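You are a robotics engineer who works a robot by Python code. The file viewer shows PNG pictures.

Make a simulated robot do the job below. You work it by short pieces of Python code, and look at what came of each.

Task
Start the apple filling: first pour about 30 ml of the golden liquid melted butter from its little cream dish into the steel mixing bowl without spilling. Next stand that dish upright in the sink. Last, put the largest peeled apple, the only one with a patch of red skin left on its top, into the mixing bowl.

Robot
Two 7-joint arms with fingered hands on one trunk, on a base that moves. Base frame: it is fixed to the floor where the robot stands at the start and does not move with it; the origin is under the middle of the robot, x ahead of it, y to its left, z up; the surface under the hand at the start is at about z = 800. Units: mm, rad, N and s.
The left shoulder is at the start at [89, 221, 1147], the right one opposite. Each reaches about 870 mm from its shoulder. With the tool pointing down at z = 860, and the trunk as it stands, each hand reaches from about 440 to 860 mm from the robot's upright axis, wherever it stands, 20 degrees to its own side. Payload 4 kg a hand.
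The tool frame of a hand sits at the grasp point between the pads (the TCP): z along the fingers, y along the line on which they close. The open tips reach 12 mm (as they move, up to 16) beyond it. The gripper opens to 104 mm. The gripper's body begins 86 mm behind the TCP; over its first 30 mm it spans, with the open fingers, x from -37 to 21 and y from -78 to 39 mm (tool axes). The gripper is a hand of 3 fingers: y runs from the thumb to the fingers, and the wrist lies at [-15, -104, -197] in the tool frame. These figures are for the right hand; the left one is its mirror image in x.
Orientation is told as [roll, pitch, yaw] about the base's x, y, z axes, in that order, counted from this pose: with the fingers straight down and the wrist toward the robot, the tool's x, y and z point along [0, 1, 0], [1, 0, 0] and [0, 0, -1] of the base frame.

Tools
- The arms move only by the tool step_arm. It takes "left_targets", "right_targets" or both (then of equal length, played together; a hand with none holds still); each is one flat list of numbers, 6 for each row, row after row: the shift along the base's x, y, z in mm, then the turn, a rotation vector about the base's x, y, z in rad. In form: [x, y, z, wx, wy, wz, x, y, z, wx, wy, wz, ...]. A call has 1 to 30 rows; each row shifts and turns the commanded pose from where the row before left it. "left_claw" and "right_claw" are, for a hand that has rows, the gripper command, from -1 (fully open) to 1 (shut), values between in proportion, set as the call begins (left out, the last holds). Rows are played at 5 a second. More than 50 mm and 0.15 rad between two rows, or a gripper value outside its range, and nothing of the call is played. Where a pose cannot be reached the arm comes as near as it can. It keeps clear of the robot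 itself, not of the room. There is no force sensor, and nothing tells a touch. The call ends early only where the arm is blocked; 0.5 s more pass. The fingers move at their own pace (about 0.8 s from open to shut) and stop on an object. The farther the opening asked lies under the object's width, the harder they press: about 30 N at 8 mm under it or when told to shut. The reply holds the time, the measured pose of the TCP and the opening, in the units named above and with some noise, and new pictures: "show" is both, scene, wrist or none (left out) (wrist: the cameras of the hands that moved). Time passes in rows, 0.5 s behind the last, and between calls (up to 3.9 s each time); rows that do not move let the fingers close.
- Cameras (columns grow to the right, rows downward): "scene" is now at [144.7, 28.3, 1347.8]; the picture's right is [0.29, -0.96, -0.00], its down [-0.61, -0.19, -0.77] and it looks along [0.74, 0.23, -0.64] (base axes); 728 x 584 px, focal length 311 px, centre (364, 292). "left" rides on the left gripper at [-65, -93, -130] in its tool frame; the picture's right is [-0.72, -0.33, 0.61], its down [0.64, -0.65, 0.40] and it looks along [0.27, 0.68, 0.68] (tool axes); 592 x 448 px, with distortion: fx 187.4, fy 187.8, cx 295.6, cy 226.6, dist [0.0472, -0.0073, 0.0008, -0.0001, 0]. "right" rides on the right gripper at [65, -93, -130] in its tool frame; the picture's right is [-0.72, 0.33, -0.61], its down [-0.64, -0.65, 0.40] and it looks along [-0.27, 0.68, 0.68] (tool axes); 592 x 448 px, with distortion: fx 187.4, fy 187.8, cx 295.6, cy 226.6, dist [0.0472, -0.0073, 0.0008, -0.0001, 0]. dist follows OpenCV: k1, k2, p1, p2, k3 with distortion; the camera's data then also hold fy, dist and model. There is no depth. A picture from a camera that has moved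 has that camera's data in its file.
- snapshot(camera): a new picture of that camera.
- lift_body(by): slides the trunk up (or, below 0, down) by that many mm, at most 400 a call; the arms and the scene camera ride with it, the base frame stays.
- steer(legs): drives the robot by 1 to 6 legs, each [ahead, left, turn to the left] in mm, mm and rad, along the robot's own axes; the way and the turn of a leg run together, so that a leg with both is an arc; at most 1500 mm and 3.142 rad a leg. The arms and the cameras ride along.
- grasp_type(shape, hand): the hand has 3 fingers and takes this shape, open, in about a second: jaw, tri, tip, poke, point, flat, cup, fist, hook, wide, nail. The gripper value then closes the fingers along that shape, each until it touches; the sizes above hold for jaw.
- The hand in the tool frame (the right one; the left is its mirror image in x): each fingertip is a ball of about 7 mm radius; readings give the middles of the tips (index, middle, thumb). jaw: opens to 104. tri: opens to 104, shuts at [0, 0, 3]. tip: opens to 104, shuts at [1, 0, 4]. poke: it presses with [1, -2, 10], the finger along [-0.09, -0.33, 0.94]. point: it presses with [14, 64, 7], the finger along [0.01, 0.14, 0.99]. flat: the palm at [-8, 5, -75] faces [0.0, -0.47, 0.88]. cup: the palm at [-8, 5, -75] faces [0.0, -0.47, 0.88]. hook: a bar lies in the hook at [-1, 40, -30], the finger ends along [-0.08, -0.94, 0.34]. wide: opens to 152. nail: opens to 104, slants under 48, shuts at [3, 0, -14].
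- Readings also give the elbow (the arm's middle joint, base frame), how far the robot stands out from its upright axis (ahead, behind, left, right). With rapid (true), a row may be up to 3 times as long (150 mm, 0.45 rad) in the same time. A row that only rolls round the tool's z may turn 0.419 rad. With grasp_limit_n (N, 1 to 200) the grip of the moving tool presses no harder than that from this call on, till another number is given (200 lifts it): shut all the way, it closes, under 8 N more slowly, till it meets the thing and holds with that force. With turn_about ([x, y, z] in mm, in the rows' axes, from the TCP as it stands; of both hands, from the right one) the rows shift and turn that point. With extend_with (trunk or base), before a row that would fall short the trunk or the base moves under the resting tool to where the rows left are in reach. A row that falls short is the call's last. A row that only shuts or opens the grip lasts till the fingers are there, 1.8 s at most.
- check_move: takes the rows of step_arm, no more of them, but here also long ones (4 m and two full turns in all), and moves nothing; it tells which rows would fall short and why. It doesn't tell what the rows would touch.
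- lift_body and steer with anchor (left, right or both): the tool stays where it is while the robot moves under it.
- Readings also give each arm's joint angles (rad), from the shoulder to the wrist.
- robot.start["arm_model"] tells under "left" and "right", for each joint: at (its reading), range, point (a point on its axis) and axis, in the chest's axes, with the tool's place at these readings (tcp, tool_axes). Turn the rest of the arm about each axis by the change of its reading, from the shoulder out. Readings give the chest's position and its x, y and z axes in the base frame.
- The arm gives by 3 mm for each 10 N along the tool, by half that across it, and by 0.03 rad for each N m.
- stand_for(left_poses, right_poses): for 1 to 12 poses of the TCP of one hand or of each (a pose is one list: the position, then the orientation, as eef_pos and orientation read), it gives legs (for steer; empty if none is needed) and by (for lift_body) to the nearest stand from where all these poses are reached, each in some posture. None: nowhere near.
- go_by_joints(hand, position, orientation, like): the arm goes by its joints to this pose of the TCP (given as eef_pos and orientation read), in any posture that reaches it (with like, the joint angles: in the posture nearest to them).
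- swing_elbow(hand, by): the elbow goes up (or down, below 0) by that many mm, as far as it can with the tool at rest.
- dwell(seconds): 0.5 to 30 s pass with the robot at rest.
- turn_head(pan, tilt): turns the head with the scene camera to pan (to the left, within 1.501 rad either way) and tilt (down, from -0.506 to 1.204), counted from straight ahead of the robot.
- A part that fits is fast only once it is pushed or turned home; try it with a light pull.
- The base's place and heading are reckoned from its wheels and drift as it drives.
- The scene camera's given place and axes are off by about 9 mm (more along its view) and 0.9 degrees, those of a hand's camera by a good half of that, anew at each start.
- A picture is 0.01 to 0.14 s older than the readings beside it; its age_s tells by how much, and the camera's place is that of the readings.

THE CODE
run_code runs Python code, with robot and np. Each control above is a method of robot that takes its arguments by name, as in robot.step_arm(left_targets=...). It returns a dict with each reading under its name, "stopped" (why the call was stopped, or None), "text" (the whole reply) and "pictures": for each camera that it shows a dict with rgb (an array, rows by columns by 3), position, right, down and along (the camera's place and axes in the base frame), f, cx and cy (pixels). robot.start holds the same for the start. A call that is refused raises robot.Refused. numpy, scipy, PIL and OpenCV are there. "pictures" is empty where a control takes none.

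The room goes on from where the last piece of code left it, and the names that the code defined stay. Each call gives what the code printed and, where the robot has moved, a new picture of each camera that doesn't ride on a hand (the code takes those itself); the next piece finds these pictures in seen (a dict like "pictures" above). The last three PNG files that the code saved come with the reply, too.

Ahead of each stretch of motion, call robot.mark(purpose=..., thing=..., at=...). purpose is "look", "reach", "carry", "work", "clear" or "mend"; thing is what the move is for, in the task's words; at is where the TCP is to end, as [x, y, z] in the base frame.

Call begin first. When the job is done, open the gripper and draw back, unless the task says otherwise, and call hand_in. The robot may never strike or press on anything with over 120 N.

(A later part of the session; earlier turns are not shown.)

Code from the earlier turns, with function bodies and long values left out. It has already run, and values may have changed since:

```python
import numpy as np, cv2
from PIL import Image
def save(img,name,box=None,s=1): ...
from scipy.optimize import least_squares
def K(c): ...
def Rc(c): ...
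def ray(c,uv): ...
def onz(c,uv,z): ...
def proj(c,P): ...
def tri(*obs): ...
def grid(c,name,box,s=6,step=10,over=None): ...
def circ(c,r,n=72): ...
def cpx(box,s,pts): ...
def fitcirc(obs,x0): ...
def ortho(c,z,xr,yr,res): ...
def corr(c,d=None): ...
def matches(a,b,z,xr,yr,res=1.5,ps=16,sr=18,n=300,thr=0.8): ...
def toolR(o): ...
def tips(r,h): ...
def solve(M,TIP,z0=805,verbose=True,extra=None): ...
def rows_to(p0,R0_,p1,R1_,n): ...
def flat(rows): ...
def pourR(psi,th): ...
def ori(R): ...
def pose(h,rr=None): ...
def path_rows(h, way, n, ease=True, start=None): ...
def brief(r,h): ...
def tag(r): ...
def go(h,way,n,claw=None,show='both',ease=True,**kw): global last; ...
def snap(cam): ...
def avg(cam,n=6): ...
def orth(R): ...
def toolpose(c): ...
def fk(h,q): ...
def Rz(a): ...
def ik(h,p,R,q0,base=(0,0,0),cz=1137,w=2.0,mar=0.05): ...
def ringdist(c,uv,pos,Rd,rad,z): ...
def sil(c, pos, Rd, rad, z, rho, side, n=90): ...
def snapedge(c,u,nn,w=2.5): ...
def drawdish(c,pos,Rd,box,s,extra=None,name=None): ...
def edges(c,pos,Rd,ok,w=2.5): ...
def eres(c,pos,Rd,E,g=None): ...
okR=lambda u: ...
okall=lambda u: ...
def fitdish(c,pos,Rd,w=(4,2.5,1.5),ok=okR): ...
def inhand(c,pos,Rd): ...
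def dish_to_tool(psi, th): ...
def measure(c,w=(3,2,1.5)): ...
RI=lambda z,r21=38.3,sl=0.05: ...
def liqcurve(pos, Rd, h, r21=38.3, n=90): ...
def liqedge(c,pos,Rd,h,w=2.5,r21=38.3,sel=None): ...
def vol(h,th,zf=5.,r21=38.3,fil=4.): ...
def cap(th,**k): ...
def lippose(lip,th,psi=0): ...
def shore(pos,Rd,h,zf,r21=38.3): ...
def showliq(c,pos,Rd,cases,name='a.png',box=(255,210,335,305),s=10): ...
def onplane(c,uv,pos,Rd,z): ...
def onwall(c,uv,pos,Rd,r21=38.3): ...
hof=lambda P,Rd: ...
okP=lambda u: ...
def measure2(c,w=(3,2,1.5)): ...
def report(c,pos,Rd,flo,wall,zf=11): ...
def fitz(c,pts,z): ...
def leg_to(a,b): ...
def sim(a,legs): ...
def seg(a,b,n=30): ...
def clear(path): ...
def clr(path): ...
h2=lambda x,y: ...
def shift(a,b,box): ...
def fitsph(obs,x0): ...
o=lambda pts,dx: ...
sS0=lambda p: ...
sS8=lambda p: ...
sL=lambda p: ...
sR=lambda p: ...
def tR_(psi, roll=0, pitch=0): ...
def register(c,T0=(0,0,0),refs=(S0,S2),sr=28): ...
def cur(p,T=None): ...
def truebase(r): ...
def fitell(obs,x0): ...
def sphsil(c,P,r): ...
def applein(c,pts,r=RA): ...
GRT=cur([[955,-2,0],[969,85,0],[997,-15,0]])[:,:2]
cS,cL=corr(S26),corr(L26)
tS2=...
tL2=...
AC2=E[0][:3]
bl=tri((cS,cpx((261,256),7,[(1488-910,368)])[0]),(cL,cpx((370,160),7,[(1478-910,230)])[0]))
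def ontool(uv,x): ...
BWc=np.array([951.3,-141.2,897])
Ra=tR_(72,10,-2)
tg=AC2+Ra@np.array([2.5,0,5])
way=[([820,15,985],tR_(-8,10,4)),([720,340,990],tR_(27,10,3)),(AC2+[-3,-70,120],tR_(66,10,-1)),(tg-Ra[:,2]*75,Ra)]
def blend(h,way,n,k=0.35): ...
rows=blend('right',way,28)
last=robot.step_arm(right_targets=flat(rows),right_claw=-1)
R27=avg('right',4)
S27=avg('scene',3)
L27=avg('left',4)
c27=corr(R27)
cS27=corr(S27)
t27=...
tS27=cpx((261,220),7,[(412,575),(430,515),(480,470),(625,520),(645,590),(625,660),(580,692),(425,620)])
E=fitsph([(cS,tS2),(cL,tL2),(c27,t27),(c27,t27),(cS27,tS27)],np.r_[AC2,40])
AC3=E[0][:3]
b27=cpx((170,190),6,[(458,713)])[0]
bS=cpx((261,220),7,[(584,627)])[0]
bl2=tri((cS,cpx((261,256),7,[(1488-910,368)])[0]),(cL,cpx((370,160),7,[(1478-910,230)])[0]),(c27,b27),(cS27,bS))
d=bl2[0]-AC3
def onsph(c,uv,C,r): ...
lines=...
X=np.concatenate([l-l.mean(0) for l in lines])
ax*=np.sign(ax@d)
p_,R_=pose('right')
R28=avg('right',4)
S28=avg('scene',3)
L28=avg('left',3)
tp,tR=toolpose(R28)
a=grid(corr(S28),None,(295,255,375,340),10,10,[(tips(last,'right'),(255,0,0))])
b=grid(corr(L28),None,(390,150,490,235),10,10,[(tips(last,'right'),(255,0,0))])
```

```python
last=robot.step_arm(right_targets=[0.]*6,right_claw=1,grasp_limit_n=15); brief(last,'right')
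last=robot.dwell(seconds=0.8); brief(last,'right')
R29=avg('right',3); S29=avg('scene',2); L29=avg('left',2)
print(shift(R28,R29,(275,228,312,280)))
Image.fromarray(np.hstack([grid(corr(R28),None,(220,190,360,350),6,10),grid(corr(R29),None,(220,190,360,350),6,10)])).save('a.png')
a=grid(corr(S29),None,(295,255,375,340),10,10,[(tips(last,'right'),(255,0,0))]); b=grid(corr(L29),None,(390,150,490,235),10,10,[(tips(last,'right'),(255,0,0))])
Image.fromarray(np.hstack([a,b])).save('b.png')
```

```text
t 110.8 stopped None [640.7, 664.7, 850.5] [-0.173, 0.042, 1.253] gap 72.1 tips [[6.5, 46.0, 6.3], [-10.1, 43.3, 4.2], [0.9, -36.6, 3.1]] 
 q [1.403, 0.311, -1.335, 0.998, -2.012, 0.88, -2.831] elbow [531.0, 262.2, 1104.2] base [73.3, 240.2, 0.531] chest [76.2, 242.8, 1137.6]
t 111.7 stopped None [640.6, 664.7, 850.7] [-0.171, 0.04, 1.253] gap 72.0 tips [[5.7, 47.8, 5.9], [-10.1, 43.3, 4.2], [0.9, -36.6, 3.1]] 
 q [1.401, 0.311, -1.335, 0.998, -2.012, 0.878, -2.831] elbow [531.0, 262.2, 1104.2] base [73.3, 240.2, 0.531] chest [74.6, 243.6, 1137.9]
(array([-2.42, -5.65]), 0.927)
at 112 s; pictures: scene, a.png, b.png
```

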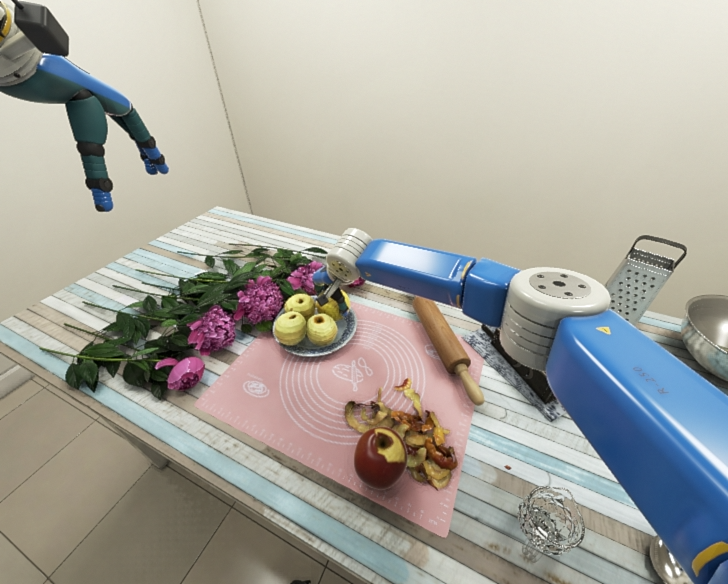

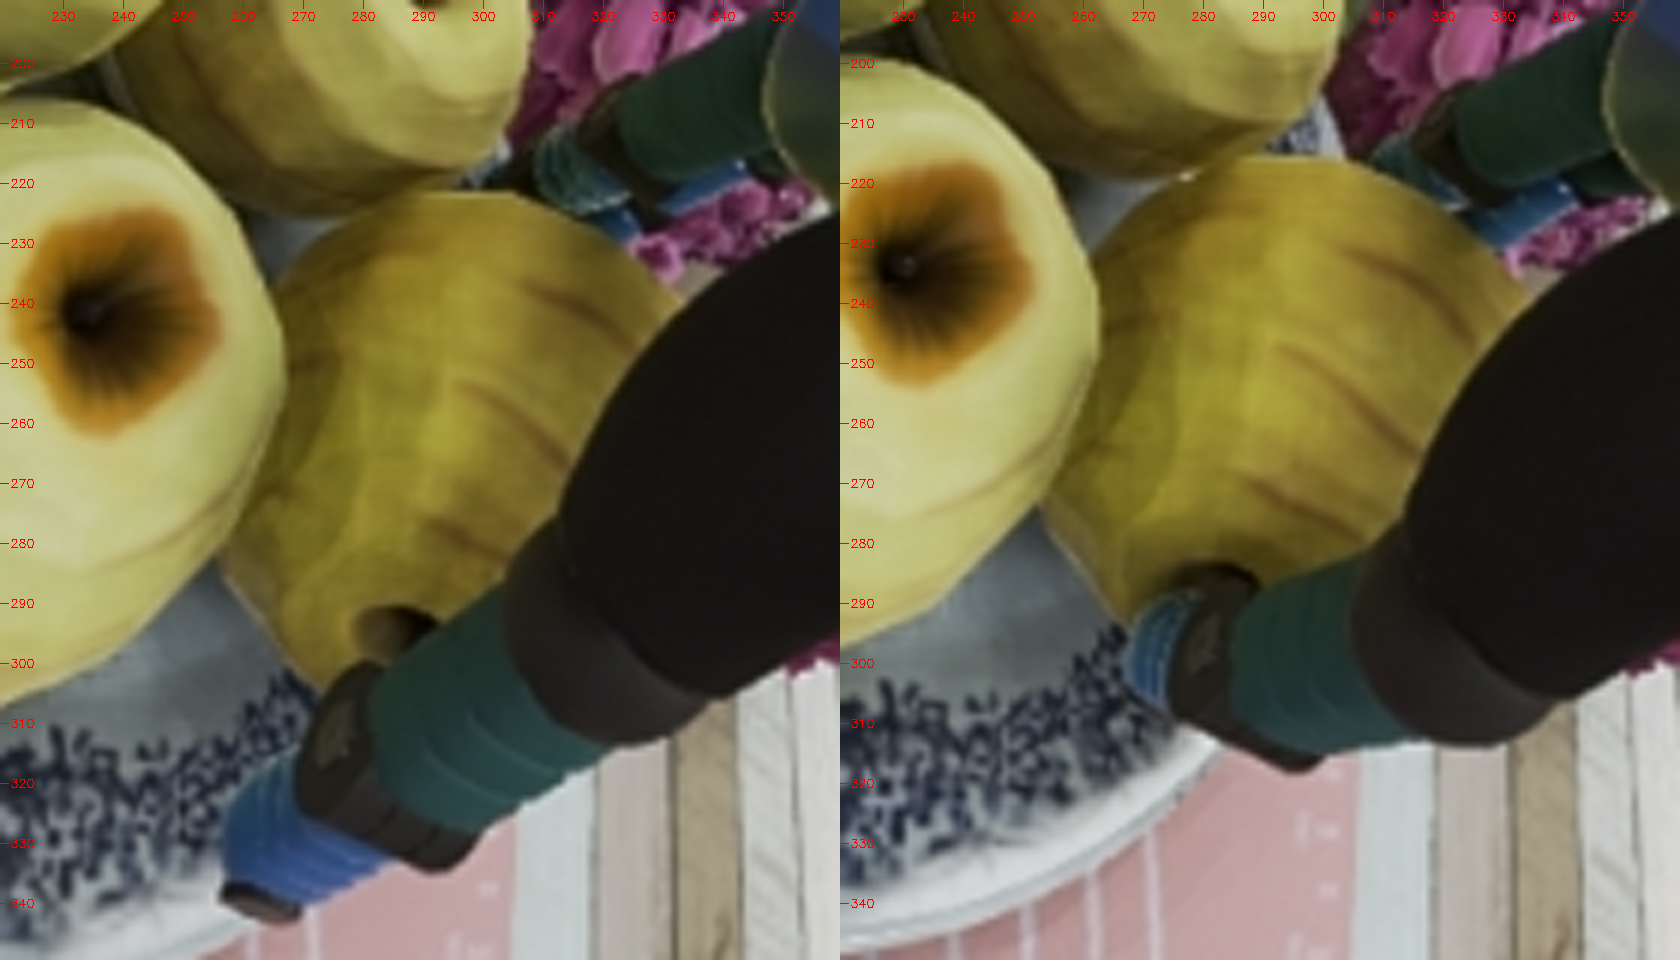

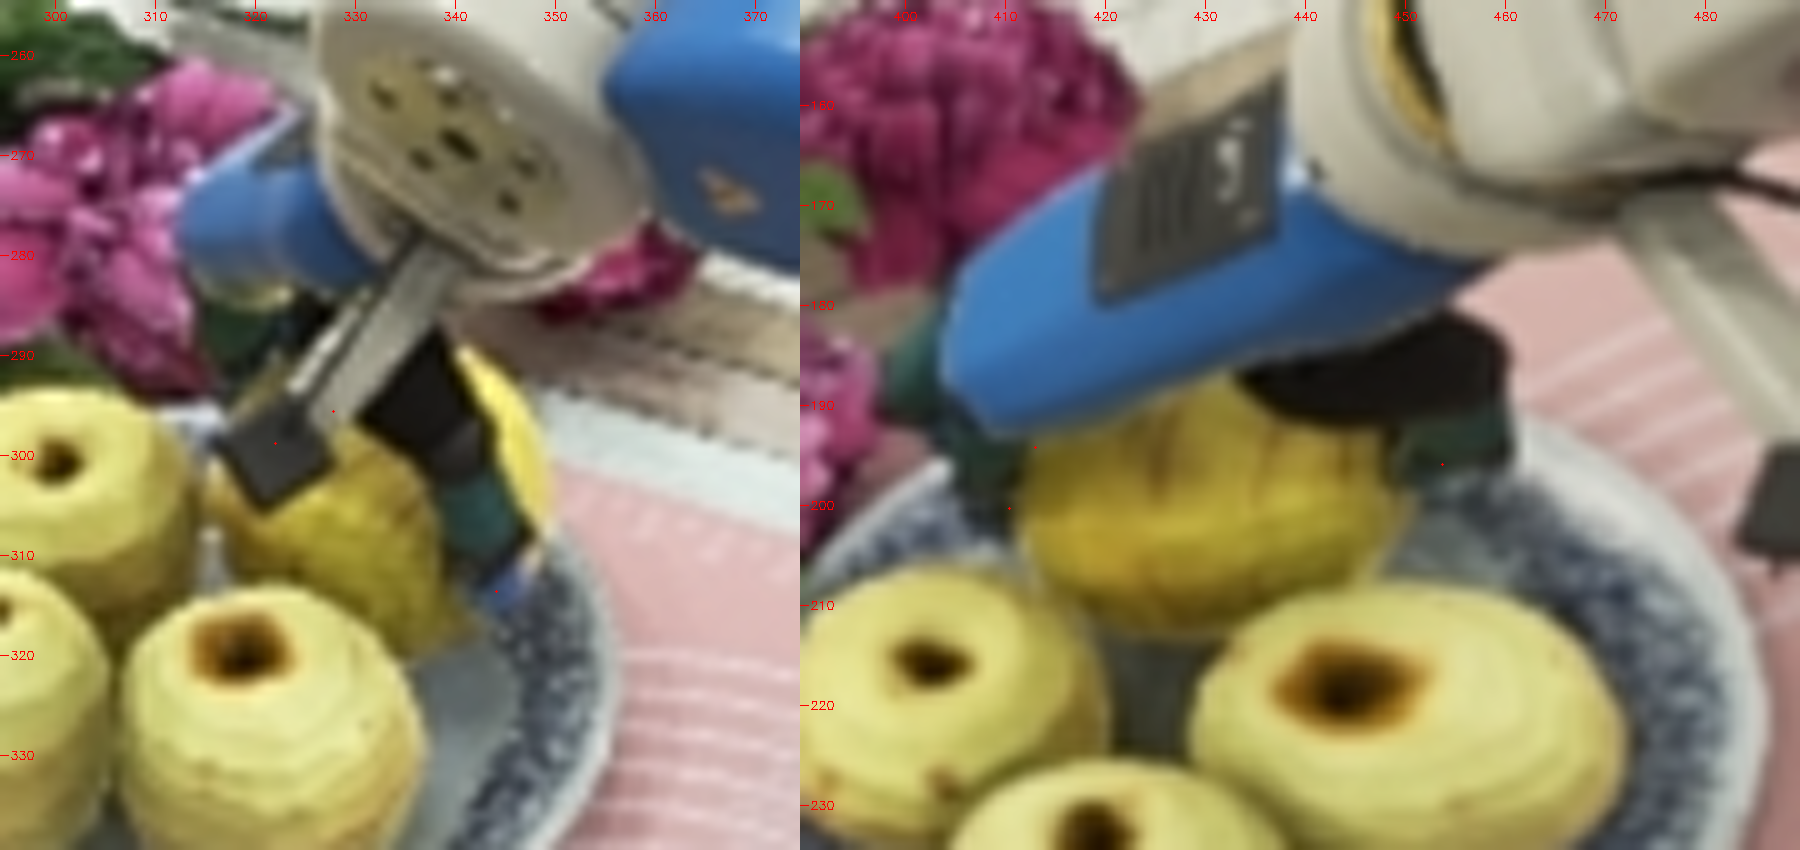

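```python
robot.mark(purpose='carry',thing='largest peeled apple to the mixing bowl',at=[948.,-146.,850.])
p_,R_=pose('right')
pp=go('right',[(p_+np.array([5,-2,24]),R_)],4,show=None)
R30=avg('right',2)
print('lift',shift(R29,R30,(275,222,312,276)))
last=robot.dwell(seconds=2); brief(last,'right')
R31=avg('right',2); S31=avg('scene',2); L31=avg('left',2)
print('hold',shift(R30,R31,(275,222,312,276)))
Image.fromarray(np.hstack([grid(corr(R30),None,(220,190,360,350),6,10),grid(corr(R31),None,(220,190,360,350),6,10)])).save('a.png')
a=grid(corr(S31),None,(295,250,375,335),10,10,[(tips(last,'right'),(255,0,0))]); b=grid(corr(L31),None,(390,145,490,230),10,10,[(tips(last,'right'),(255,0,0))])
Image.fromarray(np.hstack([a,b])).save('b.png')
```

```text
t 112.9 stopped None [647.0, 662.4, 874.1] [-0.172, 0.042, 1.251] gap 71.0 tips [[6.6, 47.8, 6.3], [-10.5, 44.0, 4.3], [-1.0, -35.6, 2.9]] 
 q [1.431, 0.339, -1.319, 1.018, -1.981, 0.909, -2.848] elbow [535.3, 259.2, 1119.1] base [73.4, 240.2, 0.531] chest [76.4, 242.9, 1139.5]
lift (array([-6.36,  3.16]), 0.914)
t 114.9 stopped None [647.2, 662.8, 874.5] [-0.172, 0.042, 1.251] gap 71.6 tips [[5.4, 49.1, 6.7], [-11.1, 43.2, 3.7], [-0.2, -36.1, 2.7]] 
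 q [1.431, 0.337, -1.319, 1.016, -1.979, 0.909, -2.85] elbow [536.2, 262.8, 1115.9] base [73.3, 240.2, 0.531] chest [76.3, 243.0, 1139.5]
hold (array([-0.21, -0.15]), 0.997)
at 115 s; pictures: scene, a.png, b.png
```

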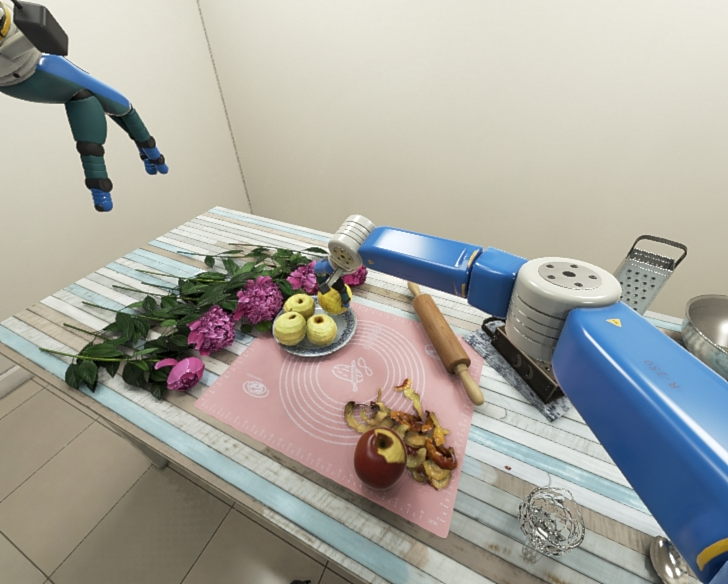

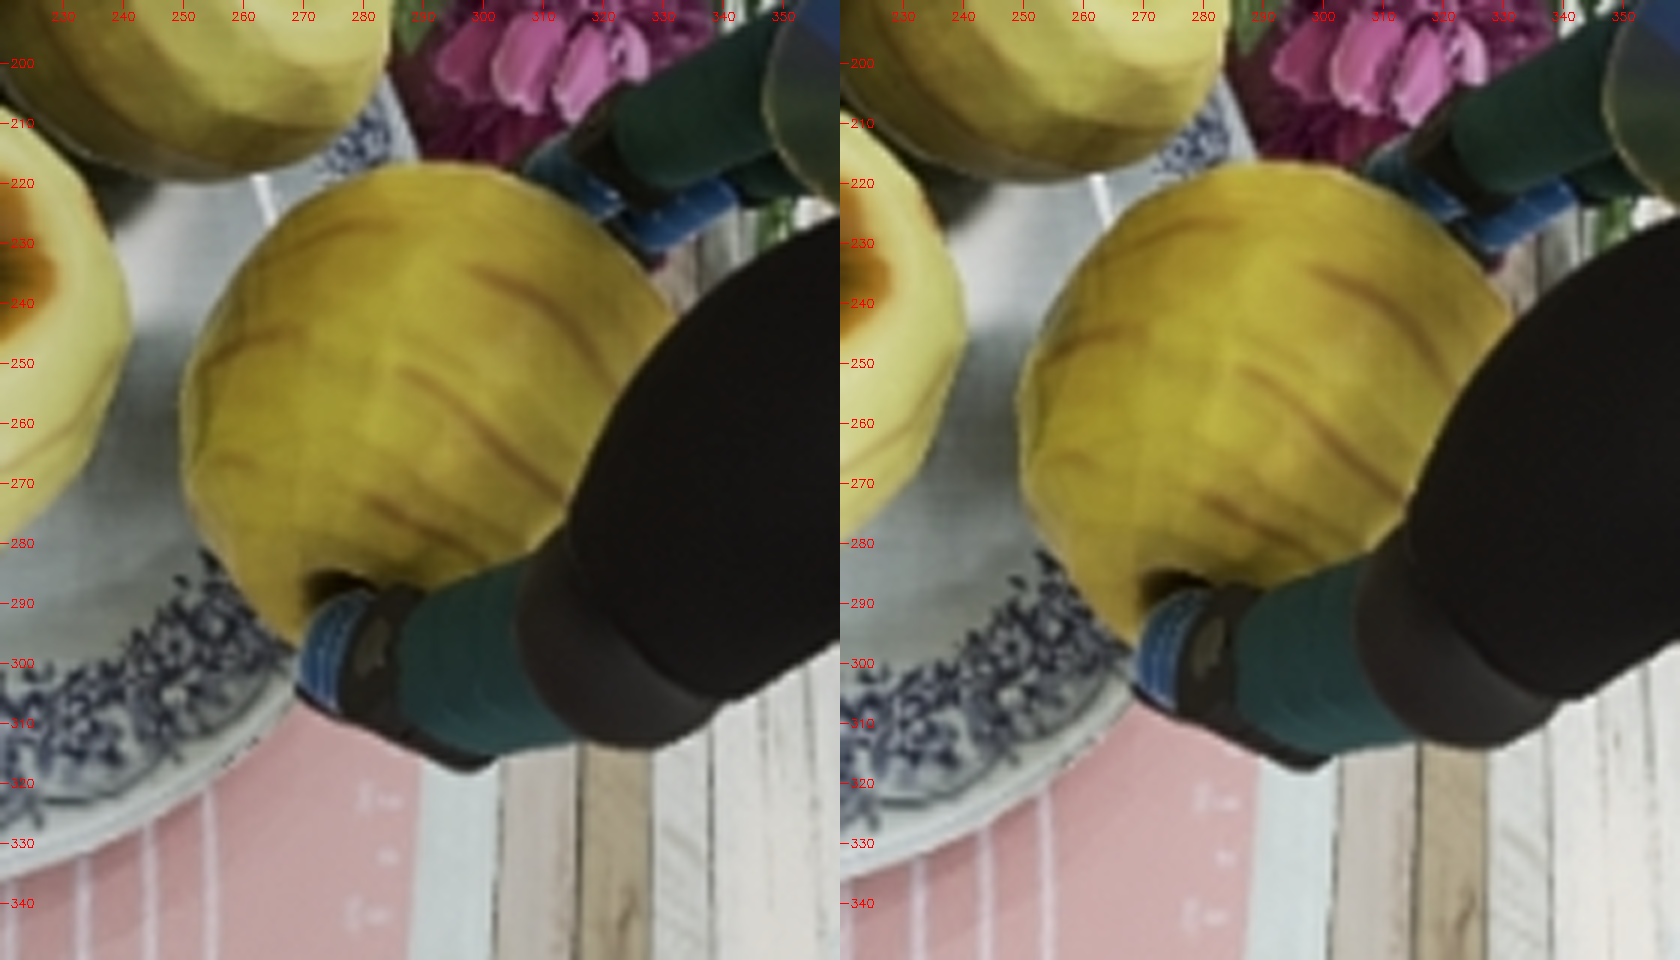

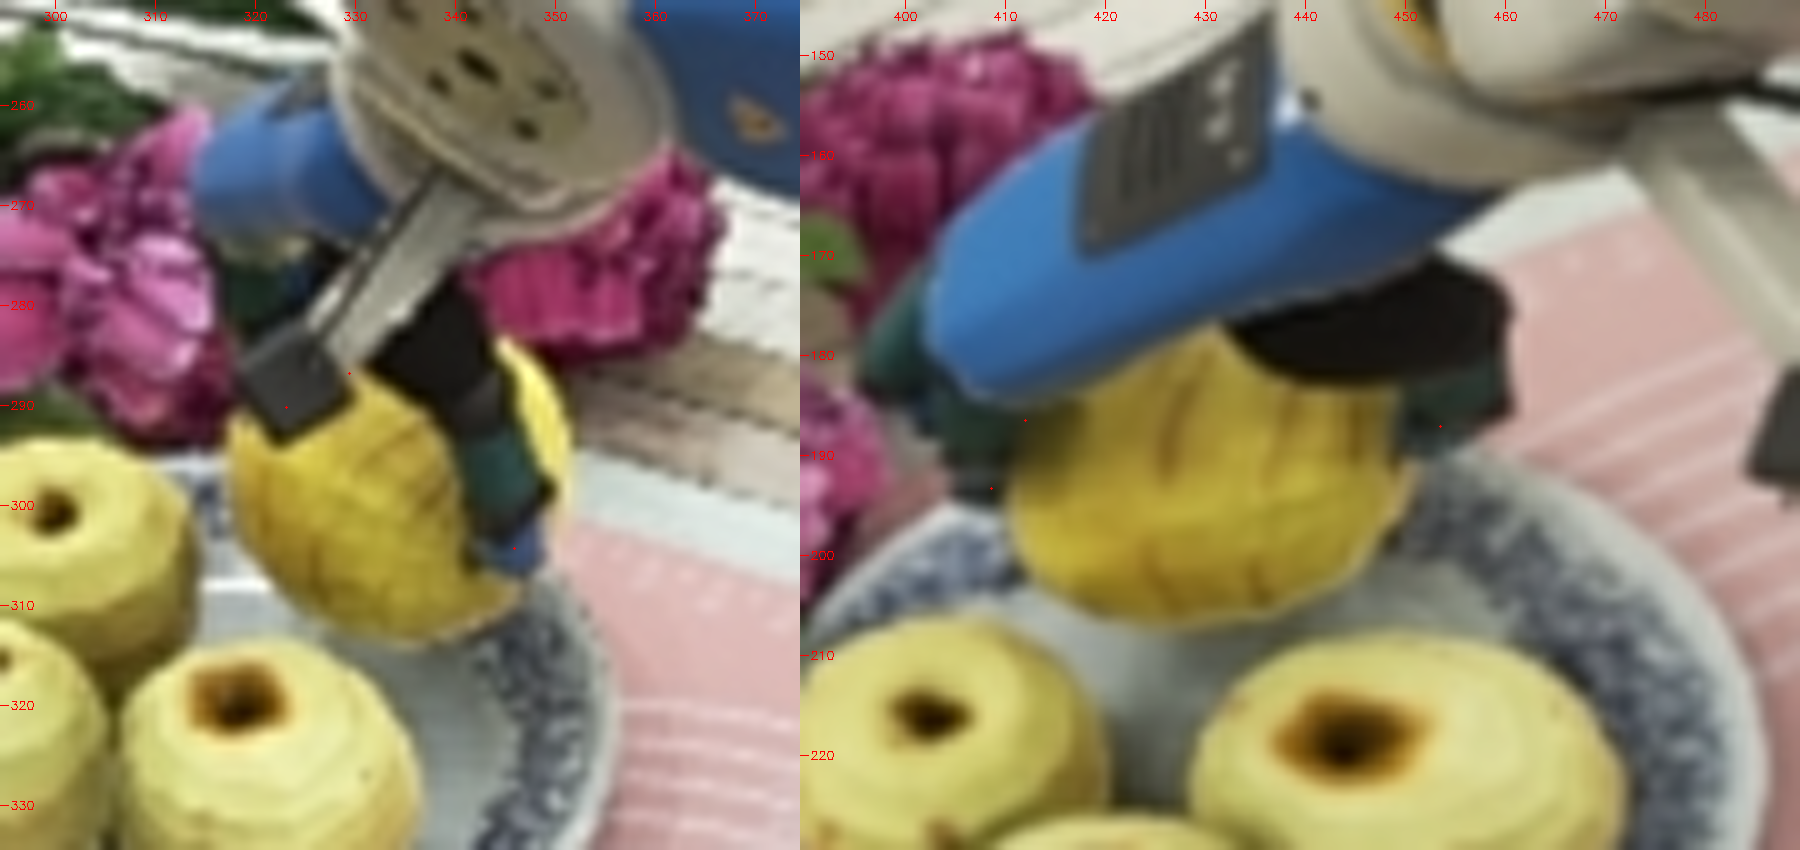

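```python
last=robot.step_arm(right_targets=[0.]*6,right_claw=1,grasp_limit_n=25); brief(last,'right')
R32=avg('right',2); L32=avg('left',2); S32=avg('scene',2)
print('squeeze',shift(R31,R32,(275,222,312,276)))
def ontoolplane(c,uv,ax,val):
    cc=corr(c); tp,tR=toolpose(c); o_=tR.T@(cc['position']-tp); v=ray(cc,uv)[0]@tR; return (o_+v*(val-o_[ax])/v[ax]).round(1)
print('dimple before closing',ontoolplane(R28,(286.5,295),1,-34),'now',[ontoolplane(R32,(277,290),1,y) for y in (-28,-31)])
def applein(c,pts,r):
    cc=corr(c); v=ray(cc,pts); tp,tR=toolpose(c); s=least_squares(lambda x:np.linalg.norm(np.cross(v,tp+tR@x-cc['position']),axis=1)-r,[0.1,0.1,0.1]); return s.x.round(1),s.fun.std().round(1)
p31=cpx((220,190),6,[(180,420),(198,320),(260,225),(340,178),(430,160),(520,172),(610,230),(672,318),(190,510),(245,595),(298,655)])
print([applein(R31,p31,r) for r in (39,40,41)])
Image.fromarray(np.hstack([grid(corr(R31),None,(235,205,345,330),8,10),grid(corr(R32),None,(235,205,345,330),8,10)])).save('a.png')
```

```text
t 115.6 stopped None [647.2, 662.8, 874.5] [-0.172, 0.042, 1.251] gap 65.6 tips [[6.3, 45.4, 6.6], [-10.3, 43.2, 3.6], [0.8, -35.7, 3.1]] 
 q [1.431, 0.337, -1.319, 1.016, -1.979, 0.909, -2.85] elbow [536.2, 262.8, 1115.9] base [73.3, 240.2, 0.531] chest [76.3, 243.0, 1139.5]
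squeeze (array([-0.08, -0.01]), 0.995)
dimple before closing [ -0.8 -34.   -7.7] now [array([  1.4, -28. ,   7.1]), array([  4.3, -31. ,   1.1])]
[(array([ 5.2,  0.9, -3.1]), np.float64(0.4)), (array([3.5, 3.4, 0.3]), np.float64(0.4)), (array([1.9, 6. , 3.7]), np.float64(0.4))]
at 116 s; pictures: scene, a.png
```

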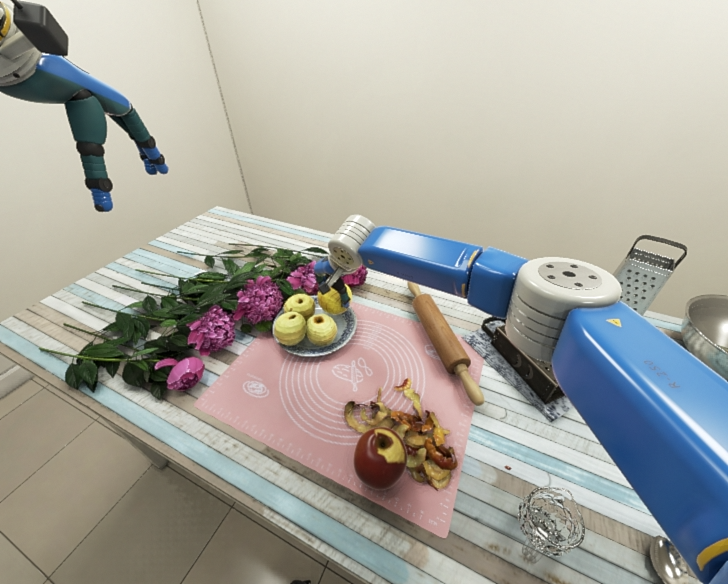

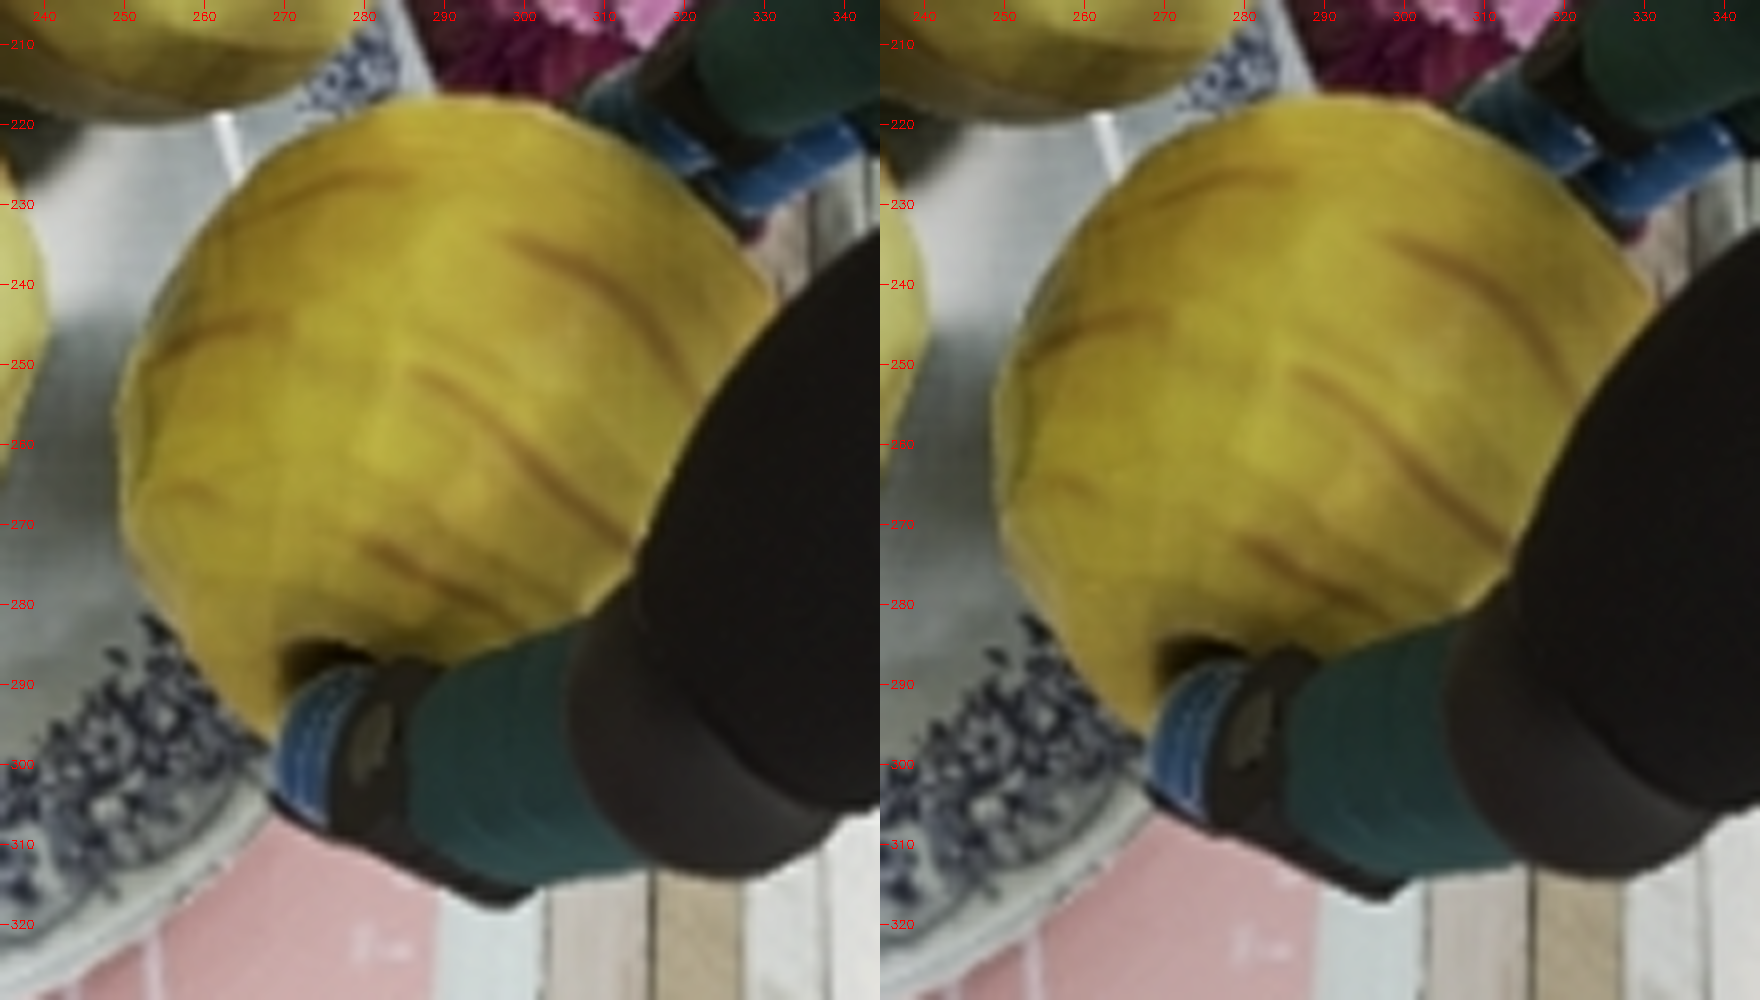

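```python
BX=(275,222,312,276)
p_,R_=pose('right')
pp=go('right',[(p_+np.array([3,-1,30]),R_)],3,show=None)
R33=avg('right',2); s1=shift(R32,R33,BX); print(s1)
if np.hypot(*s1[0])<1.0:
    p_,R_=pose('right')
    pp=go('right',[(p_+np.array([4,-8,42]),R_)],3,show=None)
    R34=avg('right',2); print(shift(R33,R34,BX))
    Image.fromarray(np.hstack([grid(corr(R32),None,(235,205,345,330),8,10),grid(corr(R34),None,(235,205,345,330),8,10)])).save('a.png')
```

```text
t 116.7 stopped None [649.4, 661.9, 904.2] [-0.172, 0.042, 1.253] gap 64.8 tips [[5.3, 44.4, 6.1], [-11.3, 42.5, 4.1], [0.8, -35.7, 3.1]] 
 q [1.471, 0.363, -1.3, 1.037, -1.946, 0.951, -2.862] elbow [540.9, 257.9, 1132.6] base [73.3, 240.2, 0.531] chest [76.3, 243.0, 1139.5]
(array([ 0.17, -0.71]), 0.986)
t 117.7 stopped None [653.9, 653.4, 947.2] [-0.17, 0.042, 1.253] gap 64.8 tips [[5.3, 44.4, 6.1], [-11.3, 42.5, 4.1], [-1.5, -34.9, 2.9]] 
 q [1.52, 0.417, -1.271, 1.084, -1.899, 1.009, -2.876] elbow [545.9, 248.3, 1153.3] base [73.3, 240.2, 0.531] chest [76.3, 242.8, 1139.5]
(array([0.48, 0.52]), 0.993)
at 118 s; pictures: scene, a.png
```

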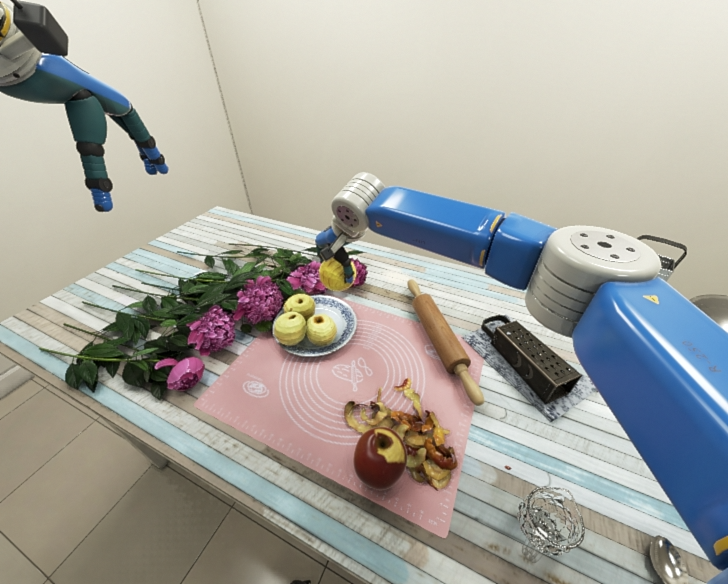

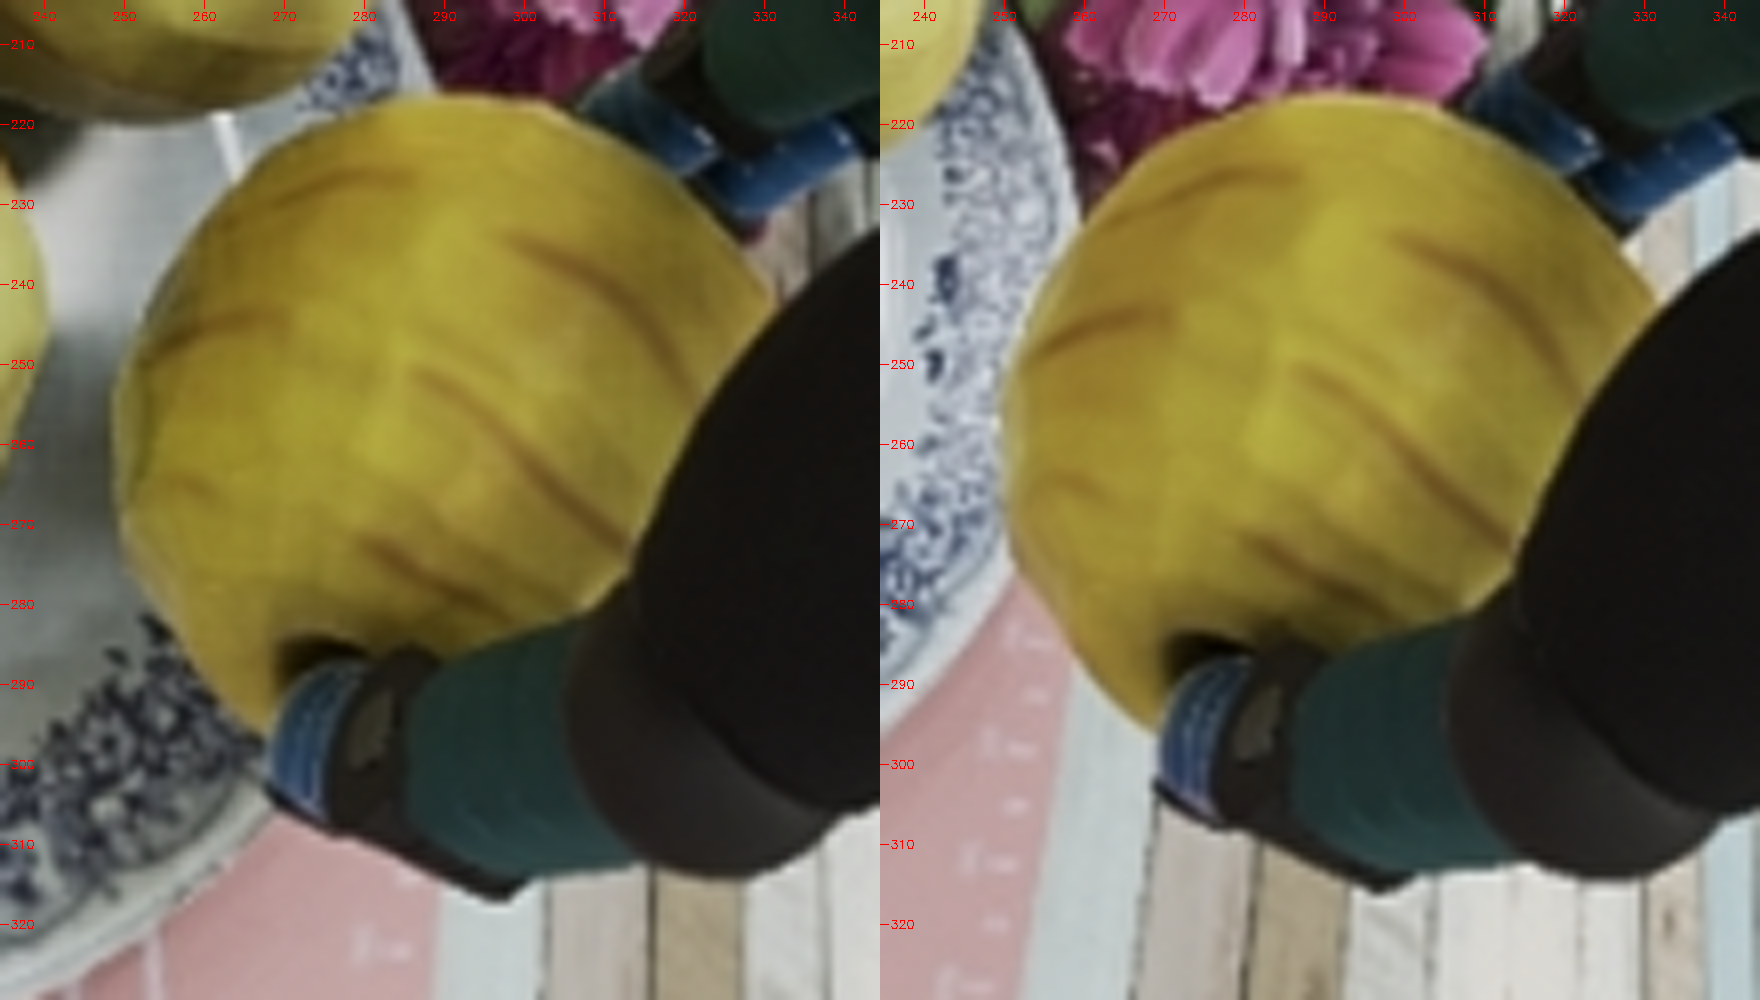

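```python
def smooth(h,way,n):
    fine=np.cumsum(path_rows(h,way,400,ease=False),0); fine=np.r_[np.zeros((1,6)),fine]
    t=(1-np.cos(np.pi*np.linspace(0,1,n+1)))/2
    C=np.array([np.interp(t*400,np.arange(401),fine[:,k]) for k in range(6)]).T
    return np.diff(C,axis=0).tolist()
rows=smooth('right',[([730,300,958],tR_(24,10,0))],16); print(np.abs(np.array(rows)).max(0))
last=robot.step_arm(right_targets=flat(rows)); brief(last,'right')
R35=avg('right',2); s2=shift(R34,R35,BX); print(s2)
AT=np.array([3.,3.5,0.5]); Rb=tR_(-20,8,3)
over=np.r_[BWc[:2]-(Rb@AT)[:2],968]
if np.hypot(*s2[0])<1.5 and last['right_finger_gap']>55:
    rows=smooth('right',[([822,15,972],tR_(-8,9,2)),(over,Rb)],20); print(np.abs(np.array(rows)).max(0))
    Pp=np.cumsum(rows,0)[:,:3]+pose('right')[0]; dmin=min(np.hypot(*(Pp[:,:2]-g).T).min() for g in GRT); print(dmin); assert dmin>115
    last=robot.step_arm(right_targets=flat(rows)); brief(last,'right')
    R36=avg('right',2)
    ov=[(circ(BWc,118.7),(255,0,0)),(circ(np.r_[BWc[:2],806],54.6),(0,0,255))]
    grid(corr(R36),'a.png',(0,0,592,448),2,50,ov)
    print(shift(R35,R36,BX))
else: grid(corr(R35),'a.png',(0,0,592,448),2,50)
```

```text
[ 7.4232 34.4725  1.0535  0.0028  0.0032  0.0813]
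t 121.6 stopped None [729.1, 298.9, 957.7] [-0.174, 0.003, 0.418] gap 64.7 tips [[5.3, 44.4, 6.1], [-11.3, 42.5, 4.1], [0.7, -34.9, 2.3]] 
 q [1.307, 1.335, -1.26, 1.974, -2.136, 1.288, -2.044] elbow [553.4, -35.2, 1190.8] base [73.3, 240.2, 0.531] chest [77.9, 241.5, 1133.5]
(array([-1.02, -0.16]), 0.749)
[20.2786 35.1585  1.9944  0.0029  0.0047  0.0729]
126.45571083482243
t 126.6 stopped None [947.6, -140.9, 967.1] [-0.143, -0.058, -0.35] gap 64.5 tips [[5.3, 44.4, 6.1], [-11.3, 42.5, 4.1], [0.1, -34.8, 2.5]] 
 q [1.089, 1.515, -1.246, 0.866, -1.838, 0.934, -2.532] elbow [519.4, -96.9, 1181.6] base [73.4, 240.2, 0.531] chest [78.3, 239.0, 1137.9]
(array([-1.71, -1.08]), 0.903)
at 127 s; pictures: scene, a.png
```

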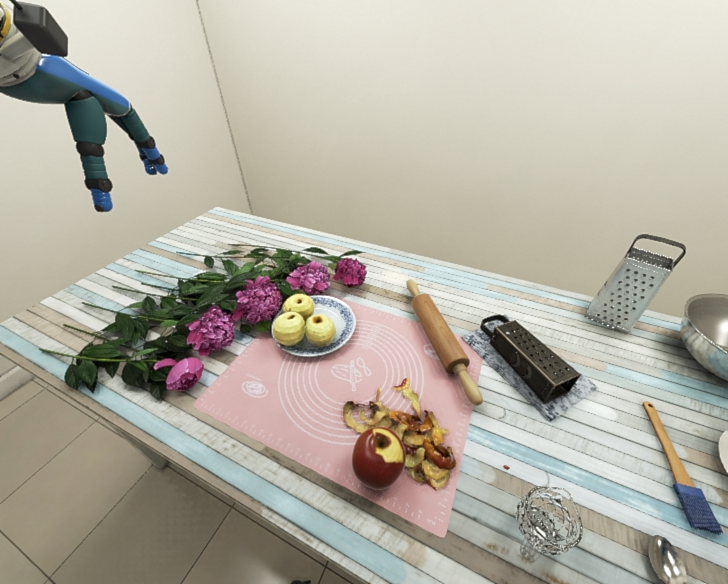

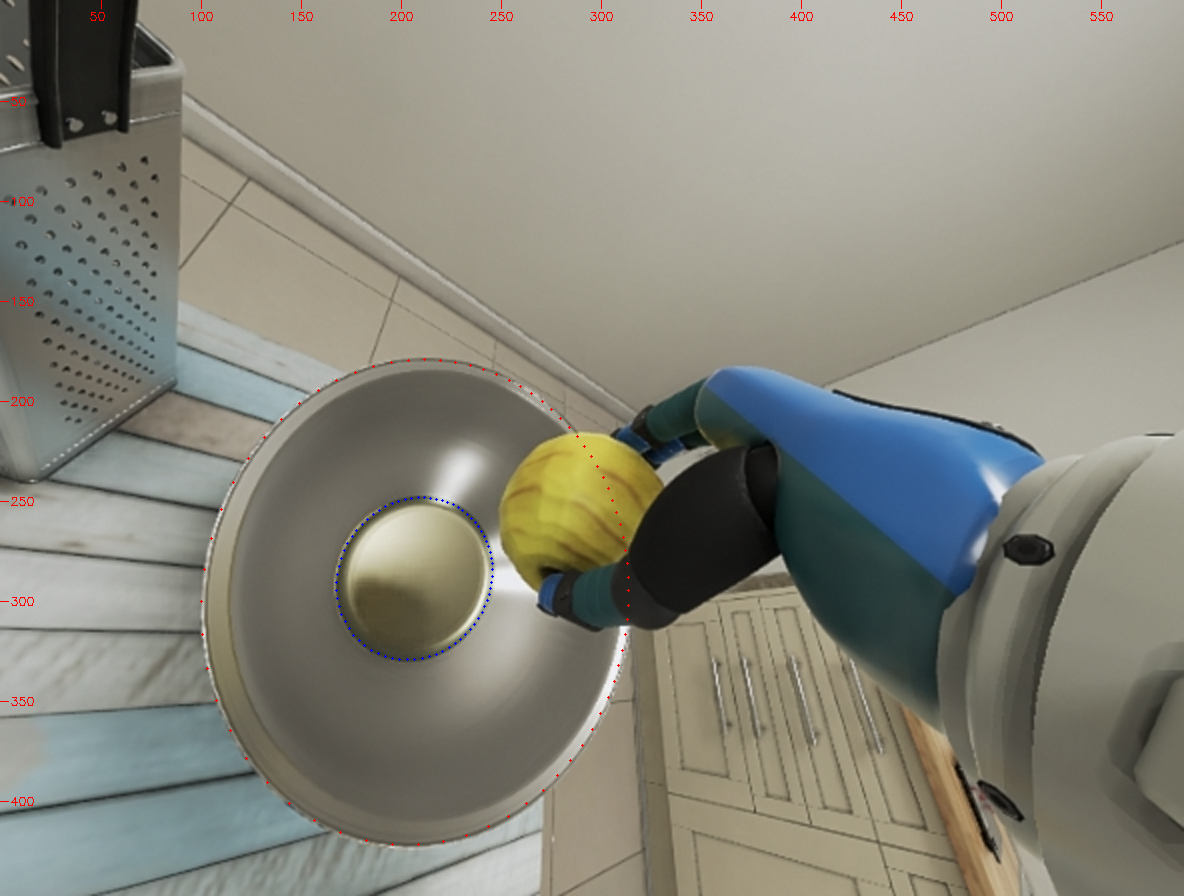

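```python
p_,R_=pose('right')
robot.mark(purpose='carry',thing='largest peeled apple into the mixing bowl',at=[float(p_[0]),float(p_[1]-2),845.])
dz=845-p_[2]; fr=np.array([.03,.09,.14,.17,.17,.14,.10,.07,.04,.03,.02]); fr/=fr.sum()
rows=[[0,-2*f,dz*f,0,0,0] for f in fr]
t=robot.check_move(right_targets=flat(rows+[[0,0,-8,0,0,0]]))['text']; print(t); assert t.startswith('every')
last=robot.step_arm(right_targets=flat(rows)); brief(last,'right')
R37=avg('right',2); print(shift(R36,R37,BX))
grid(corr(R37),'a.png',(0,0,592,448),2,50,ov)
Image.fromarray(np.hstack([grid(corr(R36),None,(200,195,345,335),6,10),grid(corr(R37),None,(200,195,345,335),6,10)])).save('b.png')
```

```text
every row is in reach
right fingertips at the last pose, as now bent (base frame): [[991.0, -156.0, 833.0], [984.0, -169.0, 837.0], [915.0, -132.0, 832.0]]
t 129.1 stopped None [947.2, -143.8, 850.8] [-0.143, -0.066, -0.351] gap 64.5 tips [[4.6, 46.3, 5.1], [-11.0, 43.9, 4.1], [-1.4, -33.6, 3.3]] 
 q [0.915, 1.374, -1.281, 0.757, -1.85, 0.723, -2.44] elbow [529.7, -80.4, 1128.4] base [73.3, 240.3, 0.531] chest [73.5, 241.6, 1138.9]
(array([2.4 , 0.84]), 0.964)
at 129 s; pictures: scene, a.png, b.png
```

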